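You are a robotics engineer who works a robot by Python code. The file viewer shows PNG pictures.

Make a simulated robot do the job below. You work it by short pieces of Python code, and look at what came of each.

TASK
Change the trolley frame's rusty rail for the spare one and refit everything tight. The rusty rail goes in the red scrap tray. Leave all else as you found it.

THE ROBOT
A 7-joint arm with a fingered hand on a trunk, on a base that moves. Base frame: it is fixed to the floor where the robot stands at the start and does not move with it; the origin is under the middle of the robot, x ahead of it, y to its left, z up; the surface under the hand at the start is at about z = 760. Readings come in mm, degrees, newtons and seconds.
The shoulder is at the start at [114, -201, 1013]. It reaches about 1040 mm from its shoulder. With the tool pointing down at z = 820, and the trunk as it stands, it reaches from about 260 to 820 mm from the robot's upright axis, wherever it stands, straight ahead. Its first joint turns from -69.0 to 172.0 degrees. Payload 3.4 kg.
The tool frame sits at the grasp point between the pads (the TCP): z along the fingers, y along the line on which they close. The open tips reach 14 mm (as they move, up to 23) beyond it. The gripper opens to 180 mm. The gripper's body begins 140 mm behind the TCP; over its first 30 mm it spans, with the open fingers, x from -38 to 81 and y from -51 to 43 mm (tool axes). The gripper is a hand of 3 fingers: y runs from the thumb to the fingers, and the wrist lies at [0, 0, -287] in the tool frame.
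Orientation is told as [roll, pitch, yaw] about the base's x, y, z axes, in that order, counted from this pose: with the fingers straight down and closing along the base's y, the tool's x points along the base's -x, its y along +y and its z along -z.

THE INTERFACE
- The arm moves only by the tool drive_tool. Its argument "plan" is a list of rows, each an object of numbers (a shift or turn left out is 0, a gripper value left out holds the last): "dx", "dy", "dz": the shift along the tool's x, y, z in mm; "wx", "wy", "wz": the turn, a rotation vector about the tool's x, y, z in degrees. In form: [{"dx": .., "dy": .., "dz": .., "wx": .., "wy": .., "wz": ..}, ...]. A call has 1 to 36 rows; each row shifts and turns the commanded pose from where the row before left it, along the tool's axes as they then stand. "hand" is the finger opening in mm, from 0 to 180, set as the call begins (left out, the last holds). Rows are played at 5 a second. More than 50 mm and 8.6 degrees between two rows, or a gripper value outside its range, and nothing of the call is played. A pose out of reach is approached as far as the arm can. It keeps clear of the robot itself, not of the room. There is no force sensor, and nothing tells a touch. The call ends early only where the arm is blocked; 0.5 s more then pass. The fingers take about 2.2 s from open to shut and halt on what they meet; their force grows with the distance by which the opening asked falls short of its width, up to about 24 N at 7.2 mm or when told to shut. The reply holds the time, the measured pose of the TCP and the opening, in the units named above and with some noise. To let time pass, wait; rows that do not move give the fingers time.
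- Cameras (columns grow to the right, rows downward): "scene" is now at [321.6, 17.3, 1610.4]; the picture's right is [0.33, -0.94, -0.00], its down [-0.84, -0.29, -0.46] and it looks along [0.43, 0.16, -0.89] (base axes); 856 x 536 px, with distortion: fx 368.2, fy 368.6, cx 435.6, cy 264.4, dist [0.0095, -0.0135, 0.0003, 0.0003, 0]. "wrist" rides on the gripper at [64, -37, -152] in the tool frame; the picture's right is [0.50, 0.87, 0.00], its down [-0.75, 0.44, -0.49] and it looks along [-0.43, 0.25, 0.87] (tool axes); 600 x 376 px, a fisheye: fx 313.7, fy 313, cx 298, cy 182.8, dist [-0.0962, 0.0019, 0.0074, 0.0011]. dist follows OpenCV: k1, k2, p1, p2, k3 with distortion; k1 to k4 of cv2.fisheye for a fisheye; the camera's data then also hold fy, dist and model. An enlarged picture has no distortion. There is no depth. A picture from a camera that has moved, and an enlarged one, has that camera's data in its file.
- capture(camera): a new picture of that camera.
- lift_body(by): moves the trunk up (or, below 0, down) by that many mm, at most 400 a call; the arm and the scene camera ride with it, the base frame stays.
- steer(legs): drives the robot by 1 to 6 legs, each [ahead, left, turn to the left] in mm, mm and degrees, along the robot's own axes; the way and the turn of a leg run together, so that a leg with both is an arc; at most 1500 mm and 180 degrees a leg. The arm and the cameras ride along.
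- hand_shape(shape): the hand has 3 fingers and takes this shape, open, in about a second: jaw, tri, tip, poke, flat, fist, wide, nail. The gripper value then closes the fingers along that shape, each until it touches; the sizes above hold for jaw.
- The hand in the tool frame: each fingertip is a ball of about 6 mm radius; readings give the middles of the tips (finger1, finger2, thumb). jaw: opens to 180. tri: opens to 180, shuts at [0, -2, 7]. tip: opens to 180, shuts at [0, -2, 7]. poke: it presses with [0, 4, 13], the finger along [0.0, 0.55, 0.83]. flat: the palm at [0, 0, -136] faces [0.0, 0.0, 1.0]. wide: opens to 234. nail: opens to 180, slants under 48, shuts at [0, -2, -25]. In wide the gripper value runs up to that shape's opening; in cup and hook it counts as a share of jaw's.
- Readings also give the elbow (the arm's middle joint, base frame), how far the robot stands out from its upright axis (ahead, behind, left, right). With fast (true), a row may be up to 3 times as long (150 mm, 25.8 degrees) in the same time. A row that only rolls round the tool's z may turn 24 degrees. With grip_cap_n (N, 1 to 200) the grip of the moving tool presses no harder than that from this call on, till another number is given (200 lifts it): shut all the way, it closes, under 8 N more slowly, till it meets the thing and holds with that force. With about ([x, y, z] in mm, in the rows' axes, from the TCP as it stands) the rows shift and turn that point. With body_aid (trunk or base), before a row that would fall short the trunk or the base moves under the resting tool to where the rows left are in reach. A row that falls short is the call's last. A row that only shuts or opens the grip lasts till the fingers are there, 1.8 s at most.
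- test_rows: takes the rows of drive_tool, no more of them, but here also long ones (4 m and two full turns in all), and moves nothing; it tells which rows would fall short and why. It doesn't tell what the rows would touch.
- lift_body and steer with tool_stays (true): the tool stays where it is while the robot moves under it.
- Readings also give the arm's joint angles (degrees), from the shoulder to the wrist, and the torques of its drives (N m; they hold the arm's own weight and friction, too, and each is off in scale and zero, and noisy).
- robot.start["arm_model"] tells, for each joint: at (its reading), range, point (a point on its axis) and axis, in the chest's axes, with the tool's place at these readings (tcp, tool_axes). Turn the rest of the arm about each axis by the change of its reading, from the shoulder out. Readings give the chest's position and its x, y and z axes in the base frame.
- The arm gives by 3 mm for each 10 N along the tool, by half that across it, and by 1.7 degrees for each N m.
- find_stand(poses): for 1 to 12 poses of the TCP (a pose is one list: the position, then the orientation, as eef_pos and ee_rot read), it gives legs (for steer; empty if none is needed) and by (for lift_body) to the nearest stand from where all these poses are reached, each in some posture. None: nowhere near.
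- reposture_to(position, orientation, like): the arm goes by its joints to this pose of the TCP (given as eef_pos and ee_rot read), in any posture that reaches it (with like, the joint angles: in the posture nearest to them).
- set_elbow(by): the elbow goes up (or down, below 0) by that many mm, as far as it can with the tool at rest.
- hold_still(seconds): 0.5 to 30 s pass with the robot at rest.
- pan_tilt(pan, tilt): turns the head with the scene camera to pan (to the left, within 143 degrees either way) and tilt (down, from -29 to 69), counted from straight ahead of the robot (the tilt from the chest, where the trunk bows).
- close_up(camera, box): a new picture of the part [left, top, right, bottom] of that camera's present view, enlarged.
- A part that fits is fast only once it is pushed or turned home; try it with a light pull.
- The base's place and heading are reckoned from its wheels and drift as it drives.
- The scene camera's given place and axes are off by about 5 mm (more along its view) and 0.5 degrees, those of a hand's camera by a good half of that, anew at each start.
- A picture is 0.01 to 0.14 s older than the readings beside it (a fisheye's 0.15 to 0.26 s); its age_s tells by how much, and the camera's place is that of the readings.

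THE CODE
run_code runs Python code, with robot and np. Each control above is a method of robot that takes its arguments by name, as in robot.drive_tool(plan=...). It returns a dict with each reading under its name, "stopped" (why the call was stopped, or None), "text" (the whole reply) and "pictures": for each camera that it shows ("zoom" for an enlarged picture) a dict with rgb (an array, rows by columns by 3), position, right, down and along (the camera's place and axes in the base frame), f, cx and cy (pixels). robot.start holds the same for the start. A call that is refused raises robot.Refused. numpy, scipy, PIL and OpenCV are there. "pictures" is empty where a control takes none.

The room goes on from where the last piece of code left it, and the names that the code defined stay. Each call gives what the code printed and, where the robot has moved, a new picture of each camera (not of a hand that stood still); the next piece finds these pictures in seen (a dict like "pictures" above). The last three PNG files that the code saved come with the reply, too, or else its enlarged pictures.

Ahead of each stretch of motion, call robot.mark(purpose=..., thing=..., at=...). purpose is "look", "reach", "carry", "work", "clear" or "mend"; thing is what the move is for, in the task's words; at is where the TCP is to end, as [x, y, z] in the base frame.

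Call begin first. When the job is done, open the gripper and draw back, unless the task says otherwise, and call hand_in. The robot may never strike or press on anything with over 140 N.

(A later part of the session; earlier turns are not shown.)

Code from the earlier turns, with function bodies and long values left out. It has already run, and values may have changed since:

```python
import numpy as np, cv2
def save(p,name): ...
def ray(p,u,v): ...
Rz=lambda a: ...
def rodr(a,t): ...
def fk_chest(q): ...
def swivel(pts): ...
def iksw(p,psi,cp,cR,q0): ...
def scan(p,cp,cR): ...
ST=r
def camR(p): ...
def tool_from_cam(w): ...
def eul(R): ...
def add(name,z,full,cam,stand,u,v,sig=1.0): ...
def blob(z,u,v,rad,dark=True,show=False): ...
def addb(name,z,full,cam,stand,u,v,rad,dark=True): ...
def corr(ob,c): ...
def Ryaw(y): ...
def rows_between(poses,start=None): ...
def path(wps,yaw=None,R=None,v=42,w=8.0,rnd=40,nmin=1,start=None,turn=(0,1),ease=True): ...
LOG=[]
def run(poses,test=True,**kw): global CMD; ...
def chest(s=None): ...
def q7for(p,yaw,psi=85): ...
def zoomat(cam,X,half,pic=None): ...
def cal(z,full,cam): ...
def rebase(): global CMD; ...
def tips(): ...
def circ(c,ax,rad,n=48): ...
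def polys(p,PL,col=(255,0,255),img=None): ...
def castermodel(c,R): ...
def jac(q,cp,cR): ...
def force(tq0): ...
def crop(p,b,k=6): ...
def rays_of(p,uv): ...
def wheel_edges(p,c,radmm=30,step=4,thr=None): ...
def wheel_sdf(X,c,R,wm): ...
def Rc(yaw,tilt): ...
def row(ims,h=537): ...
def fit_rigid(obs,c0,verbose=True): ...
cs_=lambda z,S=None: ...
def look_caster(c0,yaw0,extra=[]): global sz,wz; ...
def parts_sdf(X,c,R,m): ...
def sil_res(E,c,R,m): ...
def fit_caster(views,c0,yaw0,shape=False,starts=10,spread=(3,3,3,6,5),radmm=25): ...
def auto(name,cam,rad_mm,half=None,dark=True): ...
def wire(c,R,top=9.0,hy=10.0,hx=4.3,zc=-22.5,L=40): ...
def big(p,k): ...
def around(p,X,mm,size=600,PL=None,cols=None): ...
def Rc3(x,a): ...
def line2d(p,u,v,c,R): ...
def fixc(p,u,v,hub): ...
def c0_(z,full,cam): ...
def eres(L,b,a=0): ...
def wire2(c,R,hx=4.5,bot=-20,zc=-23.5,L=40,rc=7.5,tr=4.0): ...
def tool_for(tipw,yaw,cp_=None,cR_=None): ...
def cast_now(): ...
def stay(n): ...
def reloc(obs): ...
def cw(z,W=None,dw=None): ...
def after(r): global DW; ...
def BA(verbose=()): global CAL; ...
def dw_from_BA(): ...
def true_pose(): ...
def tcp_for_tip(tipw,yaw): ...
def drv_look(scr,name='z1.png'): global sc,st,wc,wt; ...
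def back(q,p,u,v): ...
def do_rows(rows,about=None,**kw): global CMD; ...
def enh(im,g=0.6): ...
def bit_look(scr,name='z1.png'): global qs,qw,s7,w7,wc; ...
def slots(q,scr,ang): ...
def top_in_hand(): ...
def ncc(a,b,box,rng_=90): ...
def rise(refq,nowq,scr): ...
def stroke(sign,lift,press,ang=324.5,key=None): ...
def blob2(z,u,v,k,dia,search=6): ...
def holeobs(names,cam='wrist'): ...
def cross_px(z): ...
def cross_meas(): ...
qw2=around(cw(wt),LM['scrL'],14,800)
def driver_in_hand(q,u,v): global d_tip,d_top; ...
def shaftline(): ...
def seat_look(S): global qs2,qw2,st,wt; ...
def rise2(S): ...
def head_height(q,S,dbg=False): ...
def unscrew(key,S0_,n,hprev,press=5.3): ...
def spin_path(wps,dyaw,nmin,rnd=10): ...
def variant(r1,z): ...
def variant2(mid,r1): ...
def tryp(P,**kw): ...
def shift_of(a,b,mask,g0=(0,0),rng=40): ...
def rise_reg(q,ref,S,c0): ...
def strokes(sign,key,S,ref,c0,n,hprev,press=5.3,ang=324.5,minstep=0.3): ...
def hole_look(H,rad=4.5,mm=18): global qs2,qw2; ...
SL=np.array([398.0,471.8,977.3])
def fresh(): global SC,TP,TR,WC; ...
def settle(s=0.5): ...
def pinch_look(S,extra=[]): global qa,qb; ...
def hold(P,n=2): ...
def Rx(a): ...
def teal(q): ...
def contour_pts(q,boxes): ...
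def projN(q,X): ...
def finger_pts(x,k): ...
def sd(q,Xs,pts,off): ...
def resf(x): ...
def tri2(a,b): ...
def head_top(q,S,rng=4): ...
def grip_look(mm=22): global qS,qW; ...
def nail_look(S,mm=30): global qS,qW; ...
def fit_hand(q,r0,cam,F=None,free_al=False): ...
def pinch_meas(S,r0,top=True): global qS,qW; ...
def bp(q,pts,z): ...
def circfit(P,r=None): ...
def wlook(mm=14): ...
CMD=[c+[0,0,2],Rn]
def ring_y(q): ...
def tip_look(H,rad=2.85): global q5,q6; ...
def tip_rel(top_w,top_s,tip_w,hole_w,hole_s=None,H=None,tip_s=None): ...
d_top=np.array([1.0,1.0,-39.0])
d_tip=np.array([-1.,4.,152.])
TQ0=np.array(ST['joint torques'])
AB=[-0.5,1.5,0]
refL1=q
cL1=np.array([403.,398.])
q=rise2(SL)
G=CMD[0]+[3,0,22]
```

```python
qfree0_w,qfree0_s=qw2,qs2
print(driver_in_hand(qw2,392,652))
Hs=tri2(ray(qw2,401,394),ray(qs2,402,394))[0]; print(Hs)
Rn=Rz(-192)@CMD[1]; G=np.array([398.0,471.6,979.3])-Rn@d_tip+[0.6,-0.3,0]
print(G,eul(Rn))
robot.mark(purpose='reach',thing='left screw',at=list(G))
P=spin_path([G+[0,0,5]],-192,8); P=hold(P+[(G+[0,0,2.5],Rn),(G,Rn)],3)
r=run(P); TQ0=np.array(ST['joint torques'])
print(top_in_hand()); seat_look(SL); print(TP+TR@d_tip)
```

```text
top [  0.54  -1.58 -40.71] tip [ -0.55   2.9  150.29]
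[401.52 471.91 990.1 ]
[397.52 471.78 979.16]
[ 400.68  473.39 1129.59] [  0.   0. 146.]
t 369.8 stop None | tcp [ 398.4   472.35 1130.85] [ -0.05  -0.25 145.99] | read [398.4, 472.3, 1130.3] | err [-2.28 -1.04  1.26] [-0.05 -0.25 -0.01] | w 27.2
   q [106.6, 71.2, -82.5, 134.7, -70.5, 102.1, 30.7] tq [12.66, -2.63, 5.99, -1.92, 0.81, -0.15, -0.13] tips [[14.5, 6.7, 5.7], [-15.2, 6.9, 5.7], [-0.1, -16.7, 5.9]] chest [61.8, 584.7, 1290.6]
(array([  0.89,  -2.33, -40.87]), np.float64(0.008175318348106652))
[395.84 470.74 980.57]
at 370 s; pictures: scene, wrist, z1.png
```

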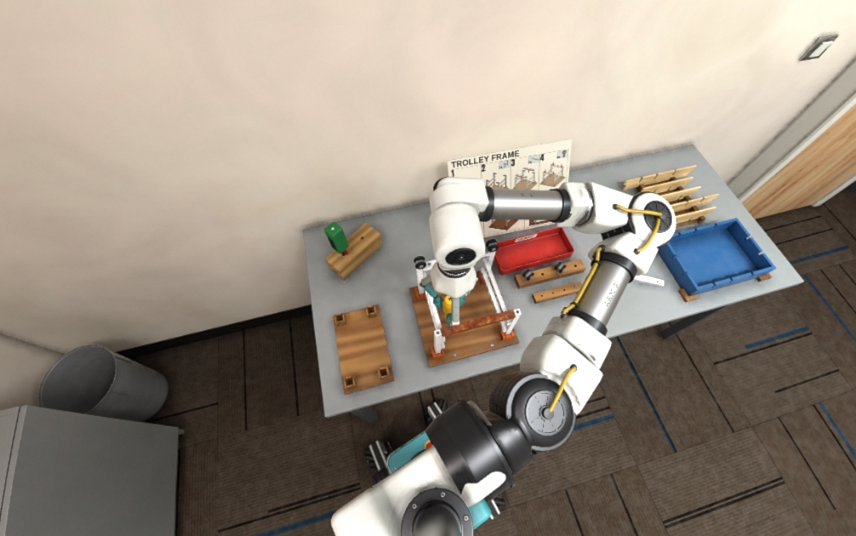

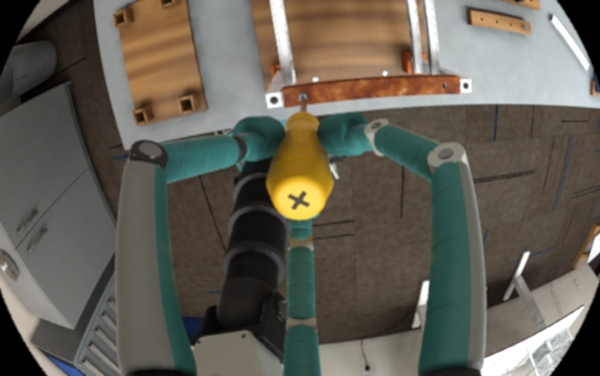

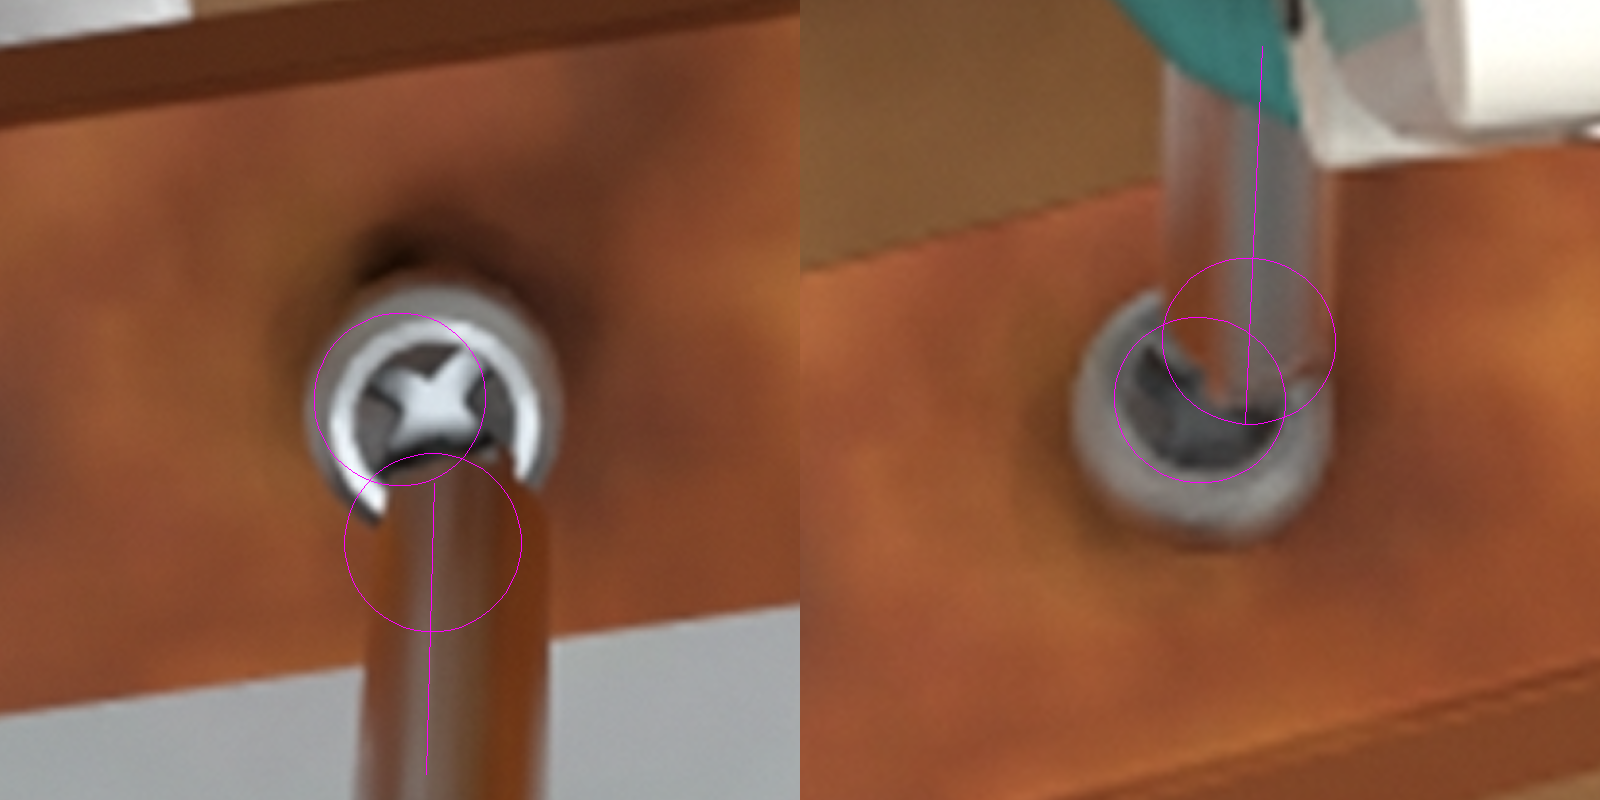

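```python
Hs=tri2(ray(qw2,434,424),ray(qs2,403,394)); E=tri2(ray(qw2,459,547),ray(qs2,449,305)); 
print(driver_in_hand(qw2,459,547)); off=E[0]-Hs[0]+TR@(d_tip-d_top)/191*8.6; print(Hs,E,off)
```

```text
top [  0.96  -2.38 -41.  ] tip [ -0.15   3.77 150.  ]
[395.69 469.79 980.85]
(array([397.61, 471.21, 978.95]), [np.float64(0.5808535331151244), np.float64(0.5808535331151669)]) (array([396.52, 470.37, 991.48]), [np.float64(0.42163263565757053), np.float64(0.42163263565752446)]) [-1.31 -1.01  3.93]
at 370 s; pictures: 1180_zoom.png
```

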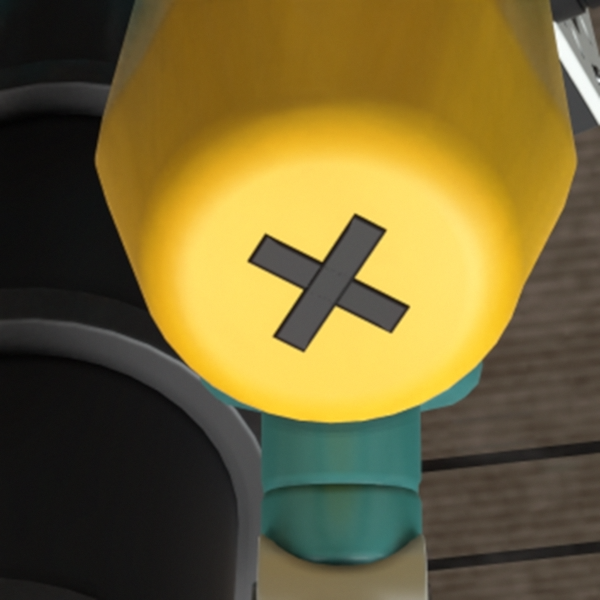

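```python
G=CMD[0]+[1.2,0.9,-6.8]
robot.mark(purpose='work',thing='left screw',at=list(G))
r=run(hold(path([CMD[0]+[1.2,0.9,-2],G],v=2.5,rnd=1),3))
seat_look(SL); print(TP+TR@d_tip,force(TQ0))
```

```text
t 371.5 stop None | tcp [ 400.95  473.98 1124.17] [ -0.03  -0.16 146.07] | read [400.5, 472.9, 1124.0] | err [-0.92 -0.32  1.38] [-0.03 -0.16  0.07] | w 27.3
   q [105.8, 71.3, -82.8, 134.8, -71.4, 101.5, 30.5] tq [12.05, -2.89, 5.07, -1.84, 0.64, -0.08, -0.12] tips [[14.5, 6.7, 5.7], [-15.2, 6.9, 5.7], [-0.1, -16.7, 5.9]] chest [61.4, 584.8, 1290.6]
[398.41 471.23 974.16] [ 0.01 -0.22 -2.84]
at 372 s; pictures: scene, wrist, z1.png
```

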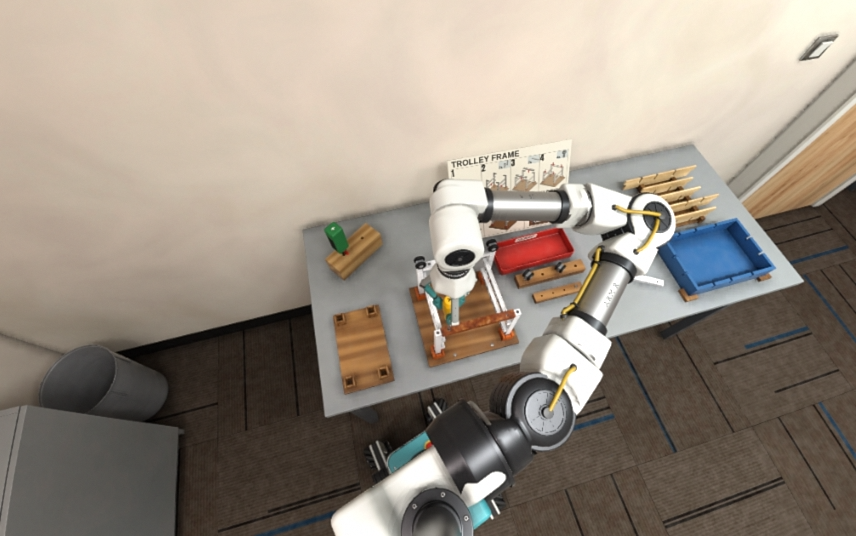

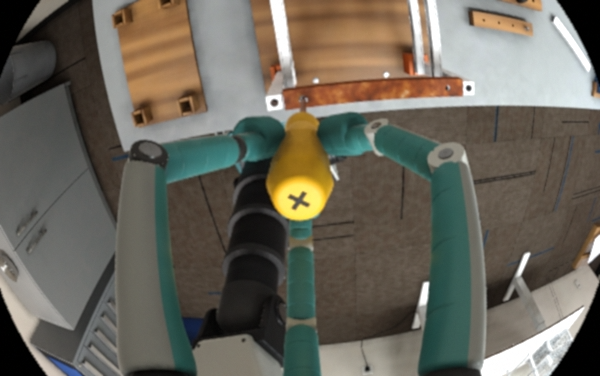

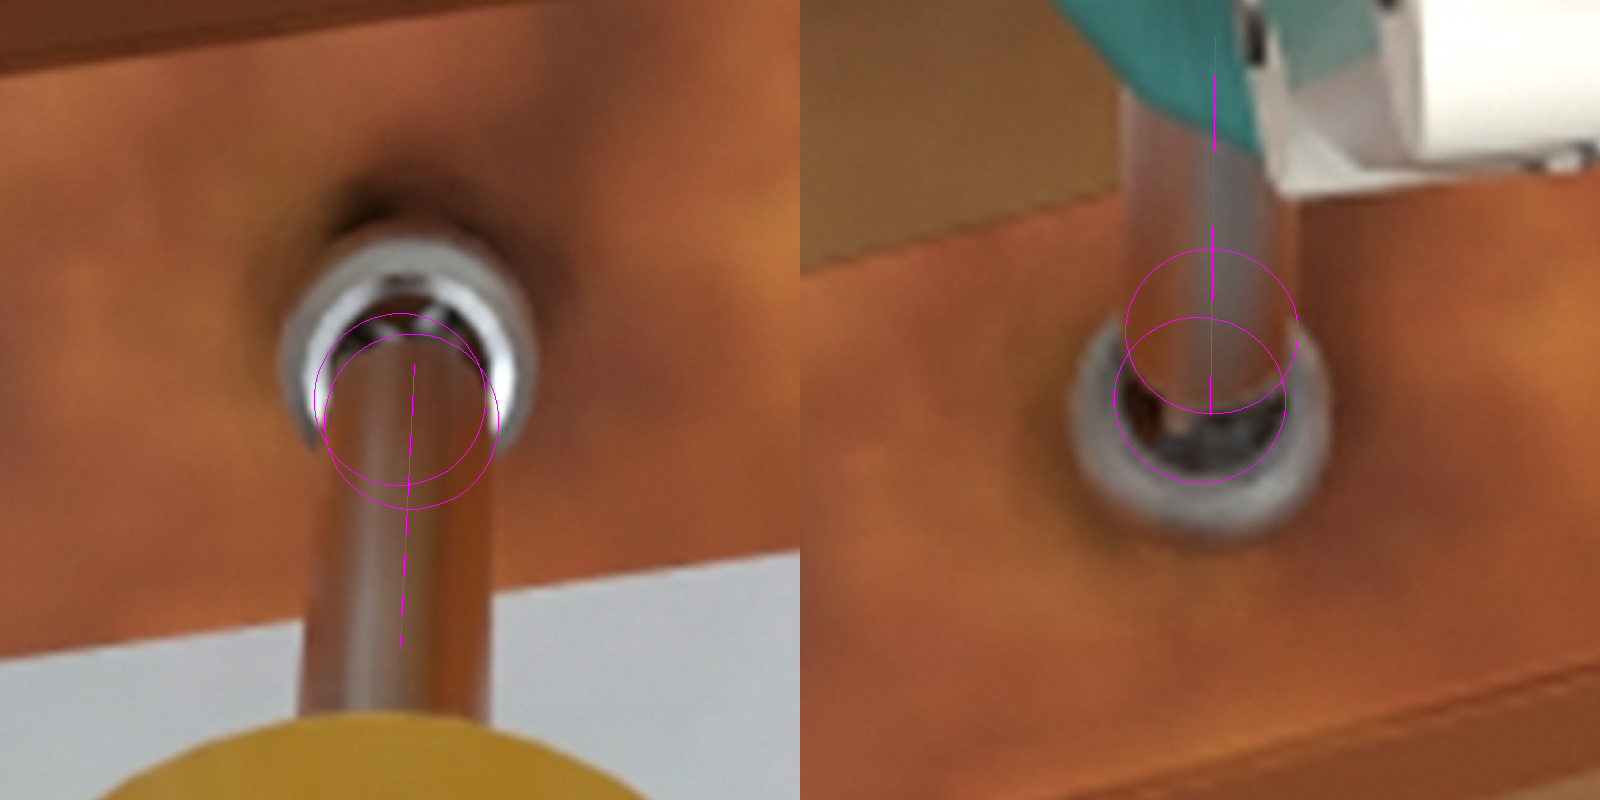

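```python
qt0=qs2
d=CMD[1].T@np.array([0,-3.0,0])
robot.mark(purpose='work',thing='left screw',at=list(CMD[0]+[0,-3,0]))
rows=[dict(wz=-10),dict(wz=-16),dict(wz=-16),dict(wz=-10)]
r=do_rows(rows,about=[-0.15,3.77,0]); 
r=run(hold(path([CMD[0]+[0,-4,0]],v=2.5),2))
seat_look(SL); print(rise_reg(qs2,refL1,SL,cL1),force(TQ0),top_in_hand())
```

```text
t 373.7 stop None | tcp [ 396.82  471.16 1124.4 ] [  -0.14    0.18 -162.19] | read [396.8, 470.0, 1125.7] | err [-1.81  0.28  1.62] [-0.14  0.18 -0.19] | w 27.3
   q [105.6, 71.8, -81.7, 135.6, -70.9, 102.1, -20.8] tq [12.32, -2.39, 5.59, -2.23, 0.77, 0.06, -0.05] tips [[14.5, 6.7, 5.7], [-15.2, 6.9, 5.7], [-0.1, -16.7, 5.9]] chest [61.1, 584.3, 1286.4]
(-0.2, -0.08, array([-1.9, -7.1])) [ 0.13 -0.74 -0.45] (array([ -0.03,  -0.74, -40.3 ]), np.float64(0.01659905101278328))
at 374 s; pictures: scene, wrist, z1.png
```

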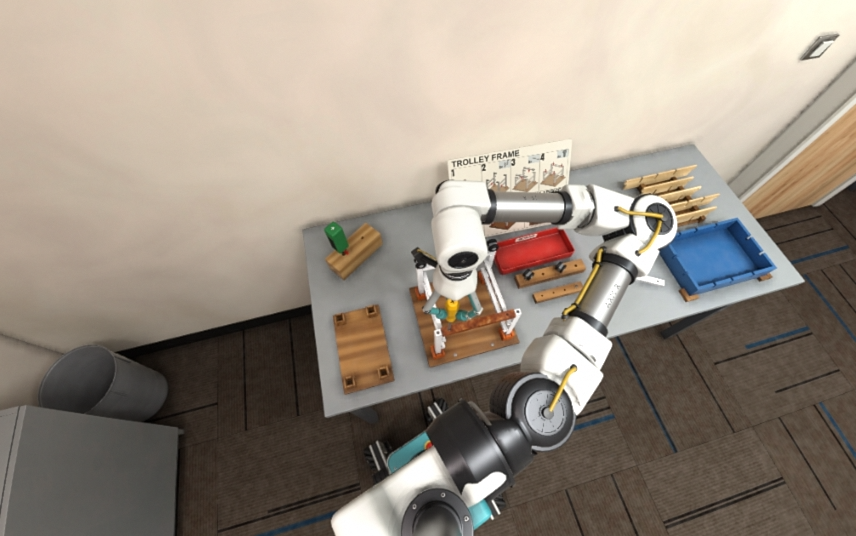

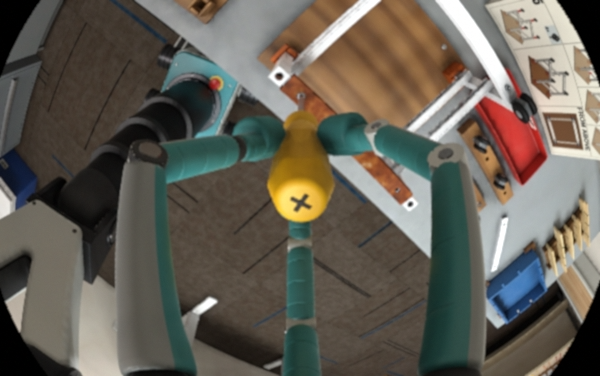

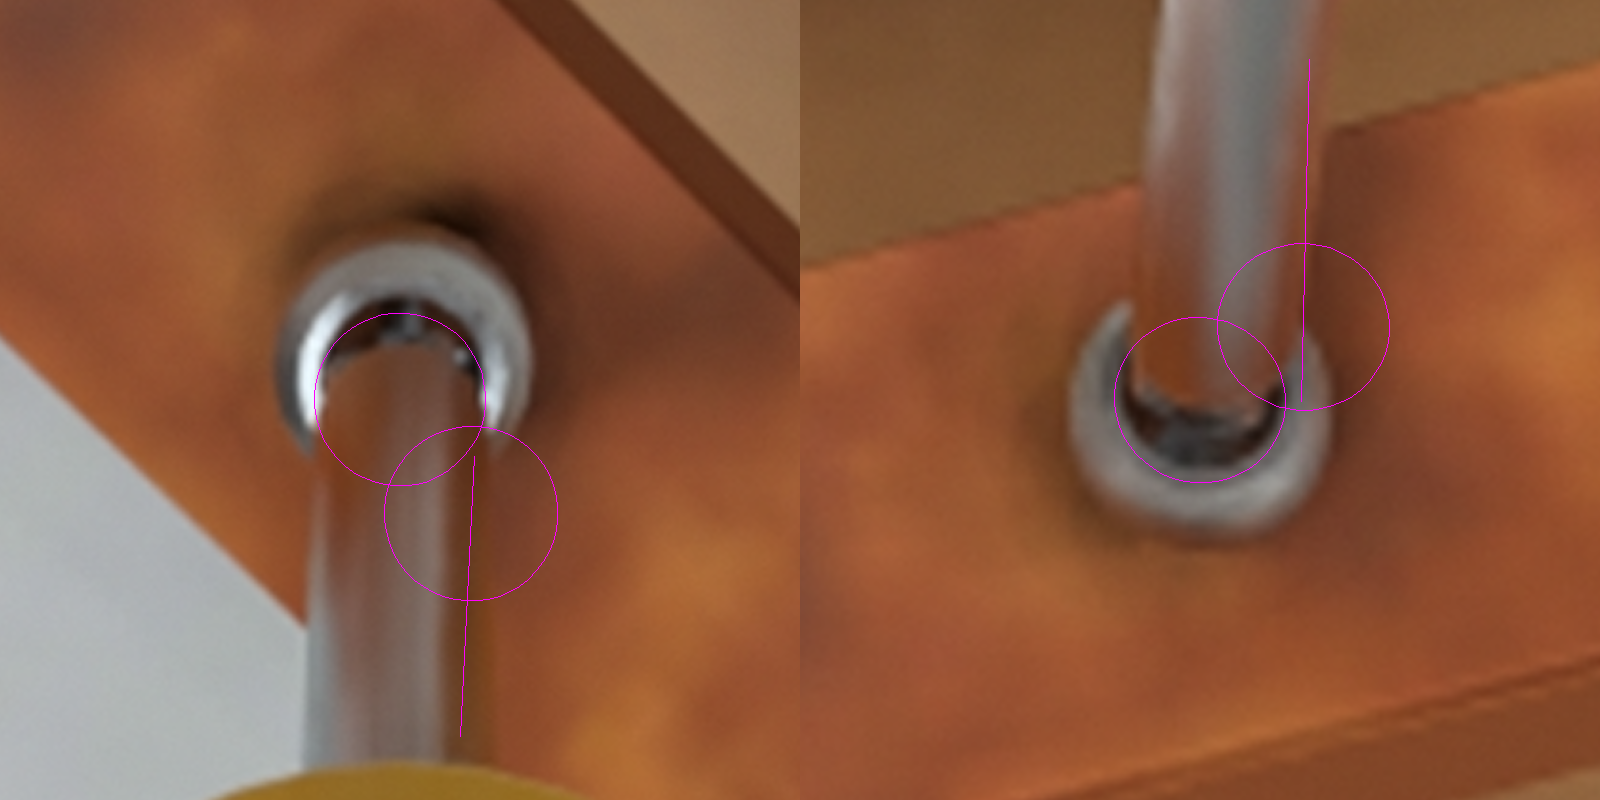

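```python
d=CMD[1].T@np.array([0.5,2.0,-6.5])
robot.mark(purpose='work',thing='left screw',at=list(CMD[0]+[0.5,2,-6.5]))
rows=[dict(dx=d[0]*.5,dy=d[1]*.5,dz=d[2]*.5)]*2+[{}]+[dict(wz=-w) for w in (8,14,16,16,14,7)]+[{}]
r=do_rows(rows,about=AB); after(r)
X=SL+[0,0,2]
qa=around(cw(zoomat('wrist',X,12)),X,7,800); qb=around(cs_(zoomat('scene',X,12)),X,7,800)
save(np.hstack([enh(qa['rgb'],.6),enh(qb['rgb'],.6)]),'z2.png')
seat_look(SL); print(rise_reg(qs2,refL1,SL,cL1),force(TQ0),top_in_hand())
```

```text
t 376.0 stop None | tcp [ 396.69  472.12 1123.36] [ -0.09   0.16 -87.18] | read [395.2, 471.7, 1125.4] | err [-0.9   0.39  7.07] [-0.09  0.16 -0.18] | w 27.4
   q [101.4, 71.4, -77.1, 135.4, -71.1, 103.3, -95.4] tq [8.98, -2.24, 2.84, -0.74, -0.31, -0.11, -0.08] tips [[14.5, 6.7, 5.7], [-15.2, 6.9, 5.7], [-0.1, -16.7, 5.9]] chest [59.4, 585.3, 1285.9]
(5.53, 1.07, array([-40.2,  40.6])) [  0.93  -0.15 -13.73] (array([  0.81,  -1.81, -41.91]), np.float64(1.2250769753393544))
at 376 s; pictures: scene, wrist, z2.png, z1.png
```

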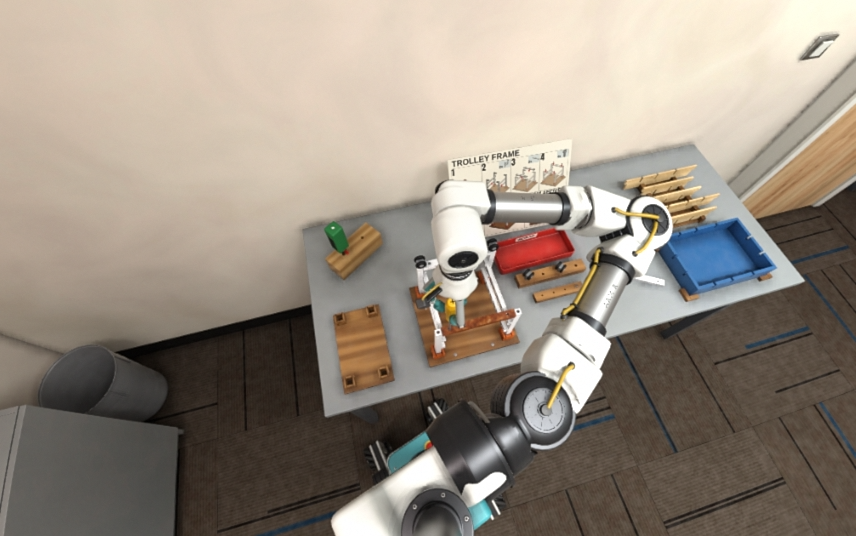

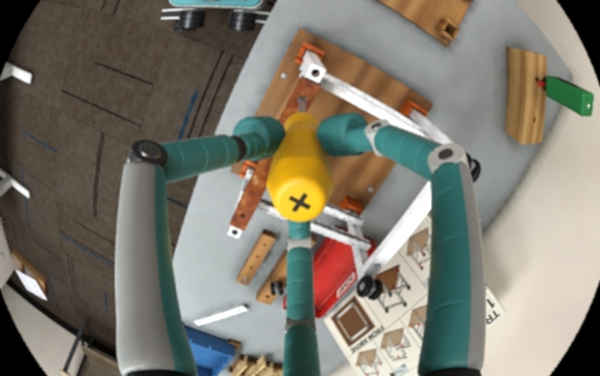

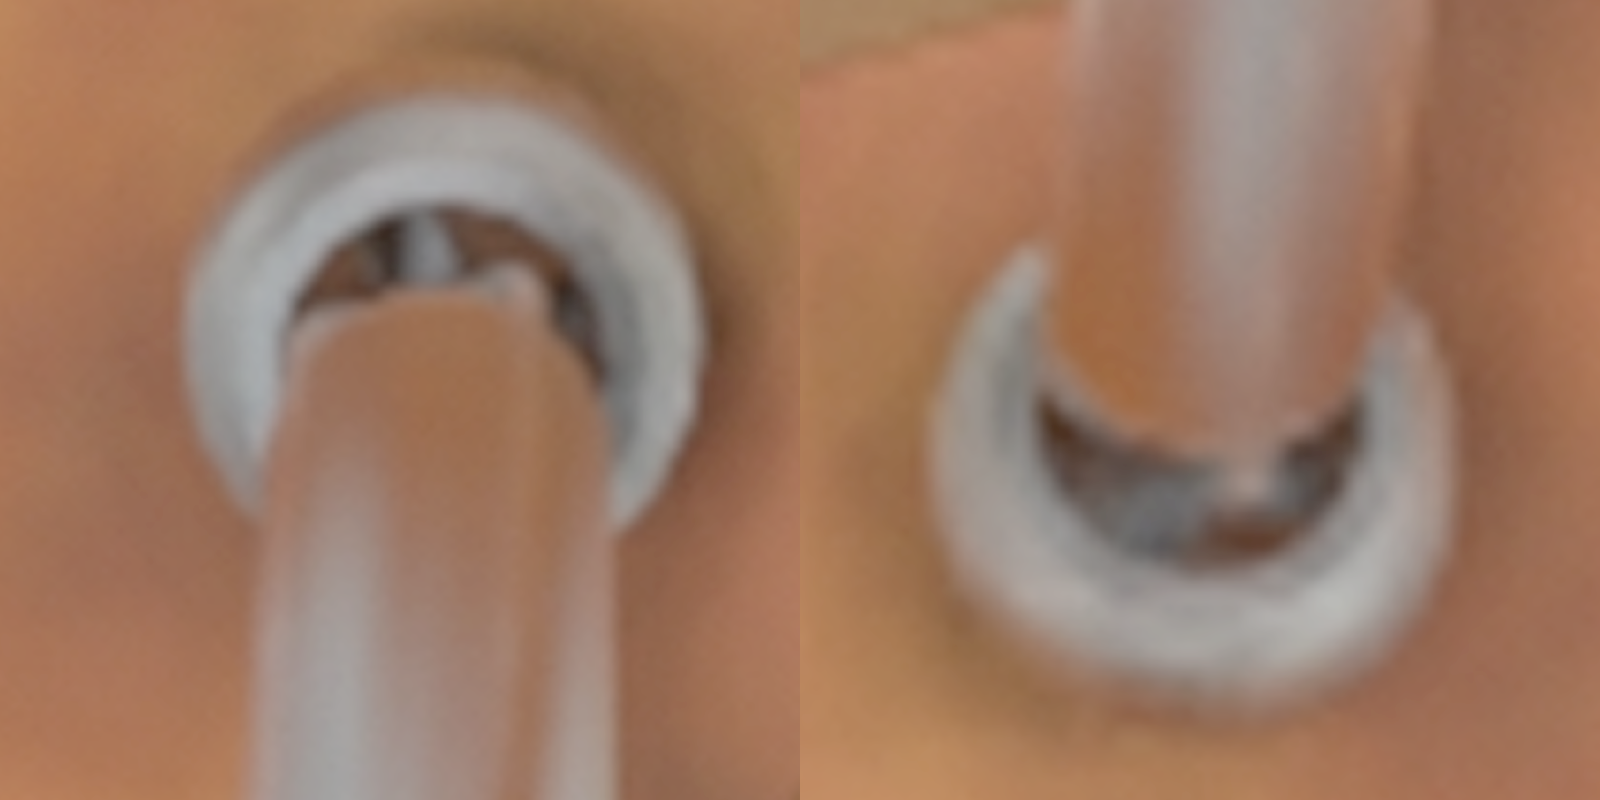

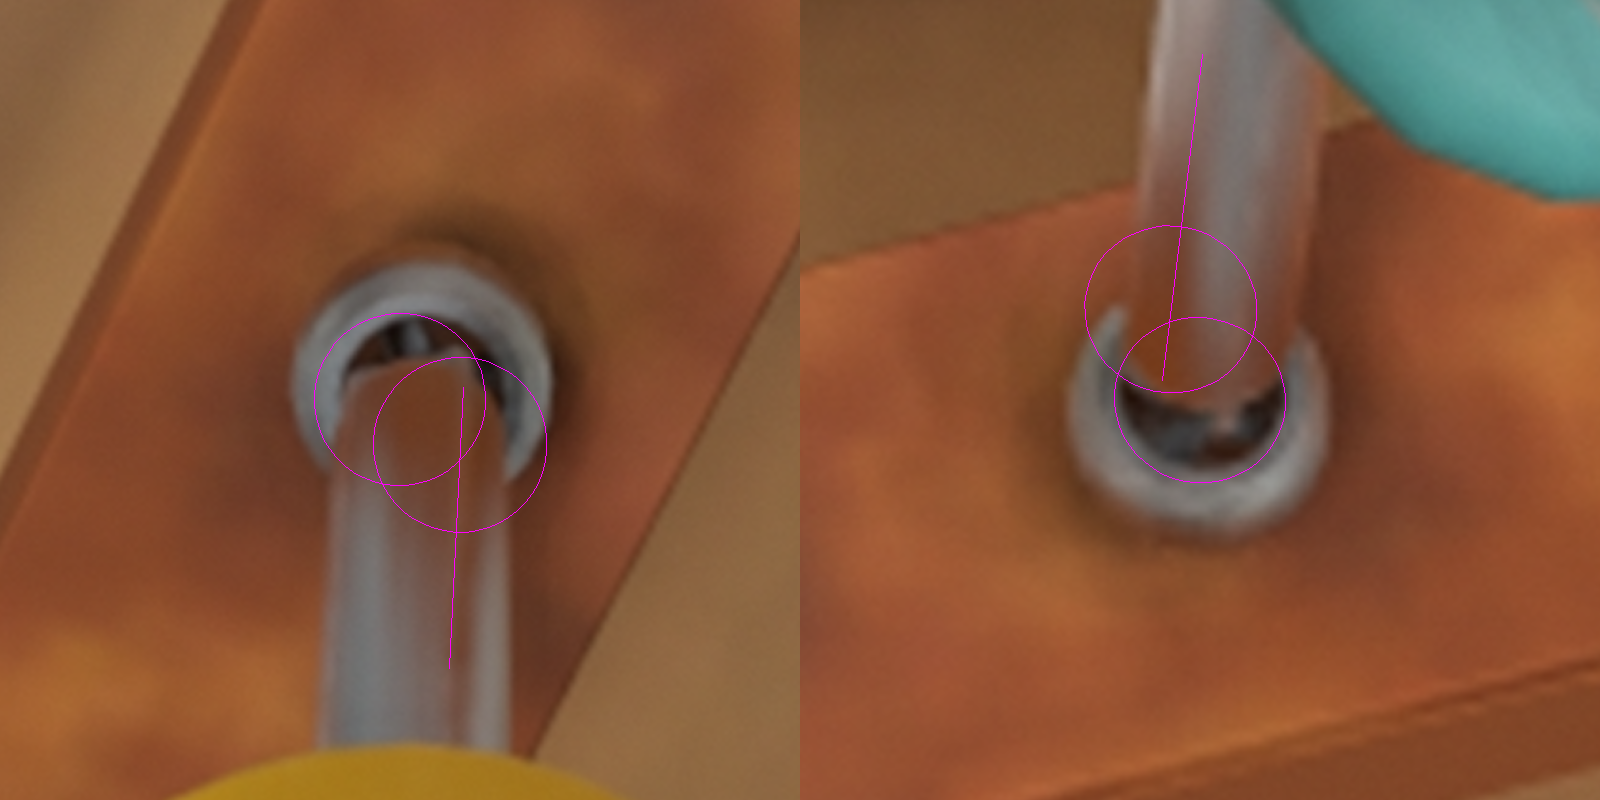

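```python
robot.mark(purpose='work',thing='left screw',at=list(CMD[0]+[0,0,-4.2]))
rows=[dict(dz=2.1)]*2+[{}]+[dict(wz=-w) for w in (7,13,14,14,11,6)]+[{}]
r=do_rows(rows,about=AB); after(r)
def slot_look(S):
    X=S+[0,0,2]
    qa=around(cw(zoomat('wrist',X,12)),X,7,800); qb=around(cs_(zoomat('scene',X,12)),X,7,800)
    save(np.hstack([enh(qa['rgb'],.6),enh(qb['rgb'],.6)]),'z2.png')
slot_look(SL)
seat_look(SL); print(rise_reg(qs2,refL1,SL,cL1),force(TQ0),top_in_hand())
```

```text
t 378.4 stop None | tcp [ 396.52  470.77 1121.84] [  0.21   0.18 -22.33] | read [395.5, 468.5, 1122.5] | err [-1.56  0.67  9.75] [ 0.21  0.18 -0.33] | w 28.5
   q [97.9, 71.7, -74.1, 135.5, -72.0, 103.9, -160.5] tq [7.34, -0.63, 0.04, 1.16, -0.61, -0.25, -0.13] tips [[13.8, 9.6, 6.3], [-14.9, 7.9, 6.0], [-0.1, -15.2, 4.5]] chest [58.4, 586.6, 1289.2]
(-0.06, -0.05, array([ 0.3, -2.8])) [ -0.51   0.3  -24.62] (array([  0.1 ,   0.34, -42.4 ]), np.float64(1.4987732082115681))
at 378 s; pictures: scene, wrist, z2.png, z1.png
```

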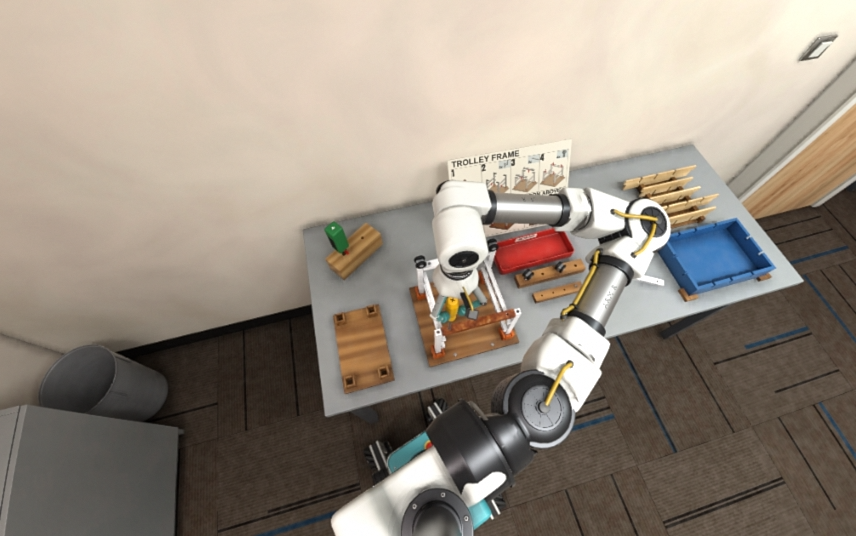

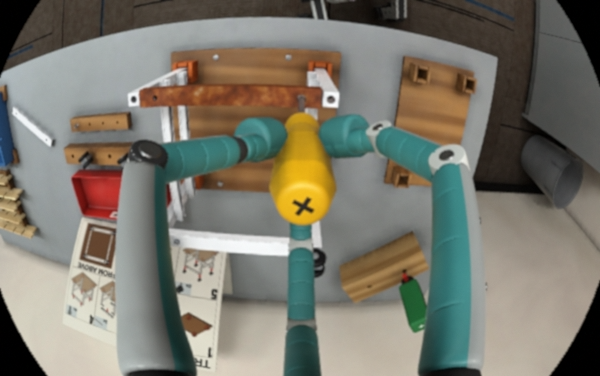

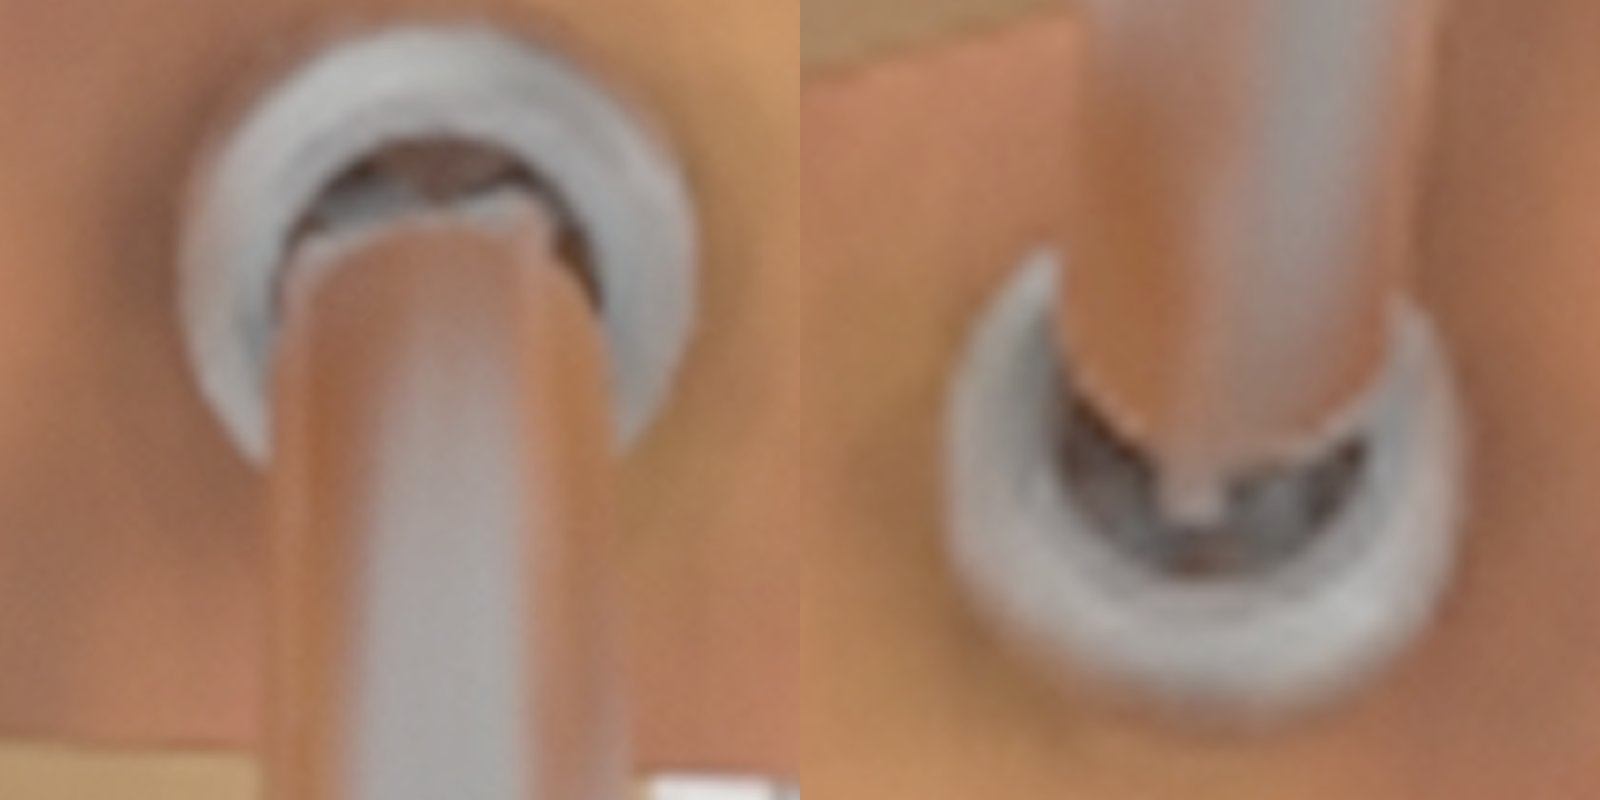

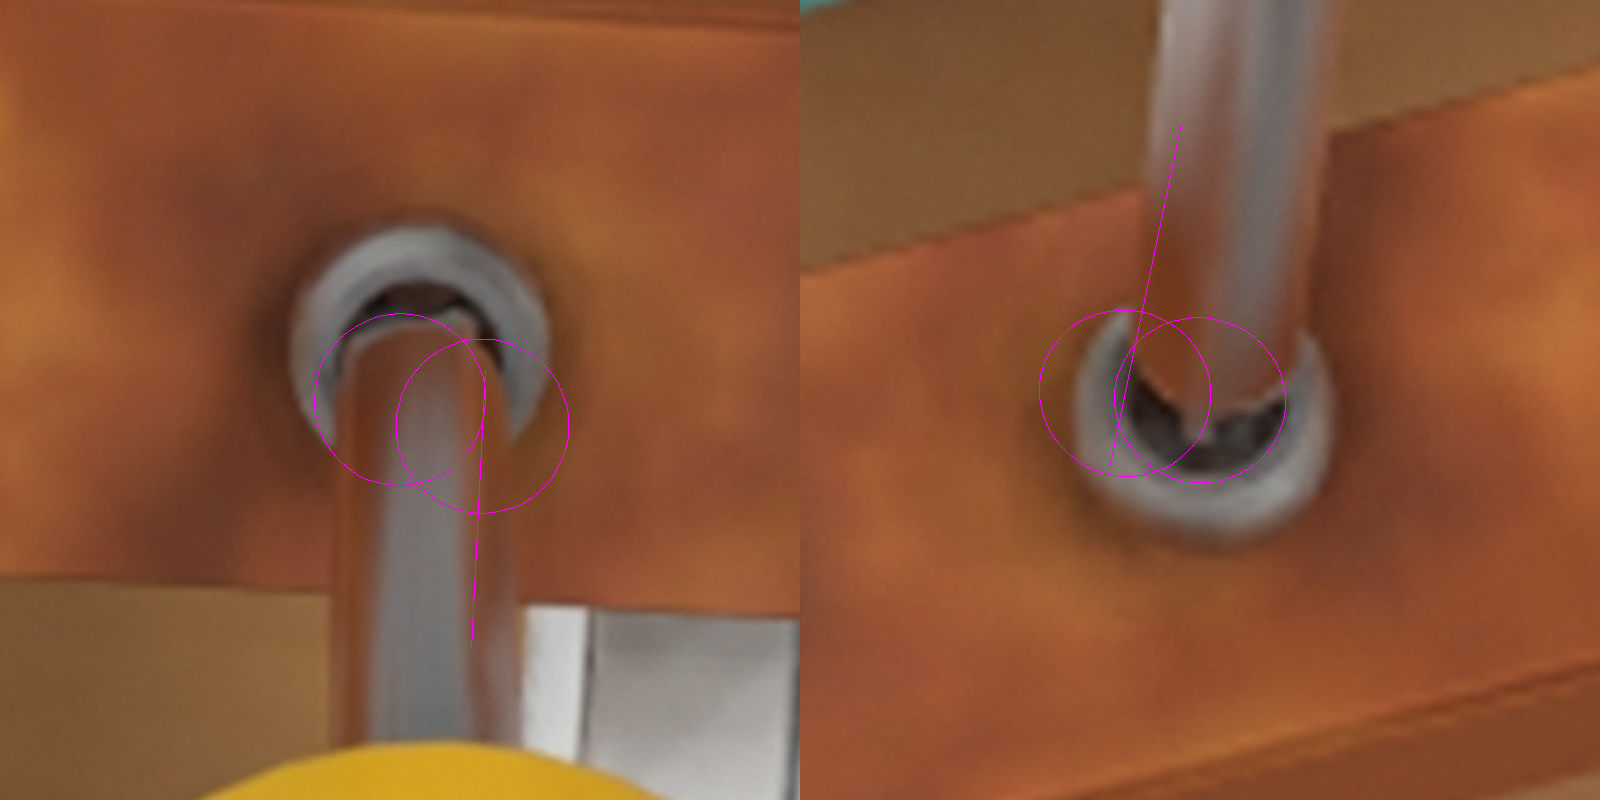

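```python
import os,glob
print(os.getcwd()); fs=sorted(glob.glob('*.png')); print(len(fs),fs[:10],fs[-10:])
for i,l in enumerate(LOG):
    if 95<l[0]<330: print(i,l[0],np.round(l[4],1),'yaw',round(eul(l[2])[2]),'ez',round(l[1][2]-l[4][2],1),'t7',l[6][6])
```

```text
/workdir/runs/start0
4 ['z0.png', 'z1.png', 'z2.png', 'z3.png'] ['z0.png', 'z1.png', 'z2.png', 'z3.png']
31 95.6 [ 394.   473.1 1118.7] yaw -22 ez 4.3 t7 -0.12
32 103.3 [ 394.   473.1 1119.6] yaw -22 ez -0.4 t7 -0.14
33 104.6 [ 391.9  467.  1129.6] yaw -22 ez 0.2 t7 -0.15
34 106.4 [ 397.1  472.2 1120.1] yaw -22 ez 3.0 t7 -0.14
35 114.3 [ 397.1  472.2 1119.6] yaw -22 ez 3.8 t7 -0.14
36 118.3 [ 399.4  470.5 1123.2] yaw 38 ez 0.5 t7 -0.06
37 122.2 [ 397.1  472.2 1117.8] yaw -22 ez 4.6 t7 -0.15
38 130.0 [ 397.1  472.2 1117.7] yaw -22 ez 5.5 t7 -0.12
39 137.9 [ 397.1  472.2 1117.9] yaw -22 ez 5.2 t7 -0.09
40 145.7 [ 397.1  472.2 1117.8] yaw -22 ez 6.3 t7 -0.12
41 147.2 [ 397.1  472.2 1141.8] yaw -22 ez 0.5 t7 -0.04
42 149.2 [ 397.1  472.2 1141.8] yaw -22 ez -0.2 t7 -0.08
43 154.0 [ 405.8  308.1 1130.9] yaw -33 ez 0.7 t7 -0.14
44 155.1 [ 407.3  307.9 1125.9] yaw -26 ez -0.1 t7 -0.13
45 156.2 [ 409.   309.5 1115.4] yaw -26 ez 4.4 t7 -0.1
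46 160.0 [ 407.8  311.4 1114.2] yaw -62 ez 5.1 t7 -0.11
47 167.8 [ 407.8  311.4 1114.4] yaw -62 ez 4.8 t7 -0.14
48 175.5 [ 407.8  311.4 1114.4] yaw -62 ez 6.5 t7 -0.12
49 183.3 [ 407.8  311.4 1115.1] yaw -62 ez 5.7 t7 -0.13
50 191.0 [ 407.8  311.4 1115.6] yaw -62 ez 6.3 t7 -0.14
51 198.9 [ 407.8  311.4 1116.3] yaw -62 ez 4.9 t7 -0.16
52 204.7 [ 407.8  311.4 1116.4] yaw -62 ez 4.8 t7 -0.13
53 206.2 [ 407.8  311.4 1148.4] yaw -61 ez 0.4 t7 -0.05
54 211.3 [821.4 685.3 989.8] yaw 132 ez -3.5 t7 -0.13
55 213.5 [820.5 683.9 915.3] yaw 132 ez 0.1 t7 -0.08
56 214.3 [820.  683.9 911.8] yaw 132 ez -0.7 t7 -0.05
57 215.6 [820.  683.9 911.8] yaw 132 ez -2.0 t7 -0.06
58 220.6 [ 398.   471.8 1003.3] yaw 180 ez -1.0 t7 -0.12
59 221.1 [ 398.   471.8 1003.3] yaw 180 ez -1.0 t7 -0.09
60 222.4 [ 398.   471.8 1003.3] yaw 180 ez -0.6 t7 -0.08
61 224.2 [398.9 472.6 982.3] yaw 180 ez 1.8 t7 -0.12
62 225.7 [399.4 471.5 985.9] yaw 180 ez 2.7 t7 -0.04
63 227.3 [ 399.4  471.5 1001.9] yaw 180 ez 1.5 t7 -0.03
64 229.5 [399.4 472.4 987.3] yaw 180 ez 0.8 t7 -0.09
65 230.1 [399.  472.8 984.6] yaw 180 ez 0.5 t7 -0.04
66 230.6 [399.  472.8 984.6] yaw 180 ez 0.6 t7 -0.13
67 231.8 [399.  472.8 984.6] yaw 180 ez -0.6 t7 -0.12
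68 232.3 [399.  472.8 984.6] yaw 180 ez -0.6 t7 -0.12
69 234.1 [399.  473.  990.6] yaw 180 ez 1.0 t7 -0.06
70 239.2 [ 399.   473.  1008.6] yaw 180 ez 0.1 t7 -0.06
71 239.7 [ 399.   473.  1008.6] yaw 180 ez 0.1 t7 -0.11
72 241.6 [399.4 472.2 961. ] yaw 180 ez 0.7 t7 -0.11
73 242.2 [398.8 471.5 956.5] yaw 180 ez 0.8 t7 -0.12
74 243.2 [398.8 471.5 952. ] yaw 180 ez 0.6 t7 -0.16
75 243.7 [398.9 471.2 953.8] yaw 180 ez 0.8 t7 -0.12
76 245.0 [398.9 471.2 953.8] yaw 180 ez 0.4 t7 -0.07
77 245.5 [398.9 471.2 953.8] yaw 180 ez 0.5 t7 -0.07
78 247.1 [398.9 471.2 961.8] yaw 180 ez 0.3 t7 -0.08
79 248.1 [398.9 471.2 961.8] yaw 180 ez 0.2 t7 -0.1
80 248.6 [398.9 471.2 961.8] yaw 180 ez 0.2 t7 -0.09
81 251.7 [398.9 471.9 954.6] yaw 35 ez 1.0 t7 -0.12
82 252.5 [398.9 472.1 953.3] yaw 35 ez 2.2 t7 -0.14
83 253.5 [398.9 472.1 953.3] yaw 35 ez 0.3 t7 -0.1
84 255.2 [398.9 472.1 953.3] yaw 125 ez 1.3 t7 -0.13
85 256.4 [398.9 472.1 953.3] yaw 125 ez 1.0 t7 -0.08
86 256.9 [398.9 472.1 953.3] yaw 125 ez 1.0 t7 -0.07
87 258.3 [398.7 471.7 950.7] yaw 125 ez 1.9 t7 -0.1
88 259.4 [398.7 471.7 950.7] yaw 125 ez 1.6 t7 -0.07
89 259.9 [398.7 471.7 950.7] yaw 125 ez 1.6 t7 -0.09
90 261.4 [398.7 471.7 952.3] yaw 165 ez -0.1 t7 -0.06
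91 262.3 [398.7 471.7 951.7] yaw 165 ez 0.6 t7 -0.16
92 263.7 [398.7 471.7 951.7] yaw -155 ez 1.5 t7 -0.12
93 268.1 [410.5 312.3 965. ] yaw 157 ez 1.2 t7 -0.13
94 270.0 [410.4 312.3 951.4] yaw 157 ez 1.7 t7 -0.13
95 271.2 [410.4 312.3 951.4] yaw 157 ez 1.3 t7 -0.11
96 271.7 [410.4 312.3 951.4] yaw 157 ez 1.3 t7 -0.07
97 272.8 [410.4 312.3 958.4] yaw 157 ez 0.3 t7 -0.05
98 274.3 [410.4 312.3 958.4] yaw 157 ez 0.1 t7 -0.07
99 276.3 [410.4 312.3 958.4] yaw 157 ez 0.1 t7 -0.09
100 277.1 [410.4 312.3 958.4] yaw 157 ez 0.1 t7 -0.08
101 279.1 [410.4 312.3 958.4] yaw 157 ez 0.1 t7 -0.08
102 281.1 [410.4 312.3 958.4] yaw 157 ez 0.2 t7 -0.08
103 282.6 [410.4 312.3 947.8] yaw 157 ez 5.1 t7 -0.15
104 283.7 [410.4 312.3 950. ] yaw 157 ez 0.6 t7 -0.07
105 284.9 [410.4 312.3 950. ] yaw 157 ez 1.0 t7 -0.05
106 286.3 [411.4 313.2 959. ] yaw 157 ez -0.8 t7 -0.05
107 286.8 [411.4 313.2 959. ] yaw 157 ez -0.9 t7 -0.1
108 288.7 [410.6 312.3 951.3] yaw 157 ez 1.3 t7 -0.14
109 289.7 [410.6 312.3 951.3] yaw 157 ez 0.9 t7 -0.05
110 290.2 [410.6 312.3 951.3] yaw 157 ez 0.9 t7 -0.12
111 291.3 [410.6 312.3 952.9] yaw 157 ez 1.1 t7 -0.07
112 292.6 [410.9 312.3 957.9] yaw 157 ez 1.7 t7 -0.08
113 294.1 [410.9 312.3 957.9] yaw 157 ez 1.6 t7 -0.09
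114 296.1 [410.9 312.3 957.9] yaw 157 ez 1.6 t7 -0.08
115 297.2 [410.9 312.3 957.9] yaw 157 ez 1.6 t7 -0.08
116 297.7 [410.9 312.3 957.9] yaw 157 ez 1.6 t7 -0.1
117 299.3 [410.7 312.5 951.5] yaw 157 ez 1.3 t7 -0.11
118 300.9 [410.7 312.5 951.5] yaw 157 ez 2.5 t7 -0.07
119 302.7 [410.7 312.5 955.1] yaw 179 ez 1.2 t7 -0.05
120 304.8 [410.6 312.7 951.4] yaw 179 ez 0.6 t7 -0.12
121 305.6 [410.6 312.7 951.4] yaw 179 ez 0.5 t7 -0.02
122 306.6 [410.6 312.7 951.4] yaw 179 ez 0.5 t7 -0.07
123 308.1 [410.6 312.7 956.4] yaw -165 ez -0.0 t7 -0.13
124 309.6 [410.6 312.7 956.4] yaw -165 ez -0.1 t7 -0.08
125 311.3 [411.1 312.1 972.4] yaw 161 ez 0.2 t7 -0.08
126 314.5 [522.2   9.7 870. ] yaw 177 ez -0.1 t7 -0.06
127 316.8 [524.2  10.2 773.8] yaw 177 ez 1.4 t7 -0.06
128 317.8 [524.3  10.6 768.3] yaw 177 ez 0.6 t7 -0.09
129 318.9 [523.8  10.3 764.9] yaw 177 ez -0.7 t7 -0.07
130 320.5 [523.8  10.3 764.9] yaw 177 ez -0.7 t7 -0.09
131 322.7 [523.8  24.3 899.9] yaw 177 ez 0.2 t7 -0.07
132 328.9 [818.3 681.5 985. ] yaw 132 ez -1.9 t7 -0.05
at 378 s; pictures: none, as the robot has not moved
```

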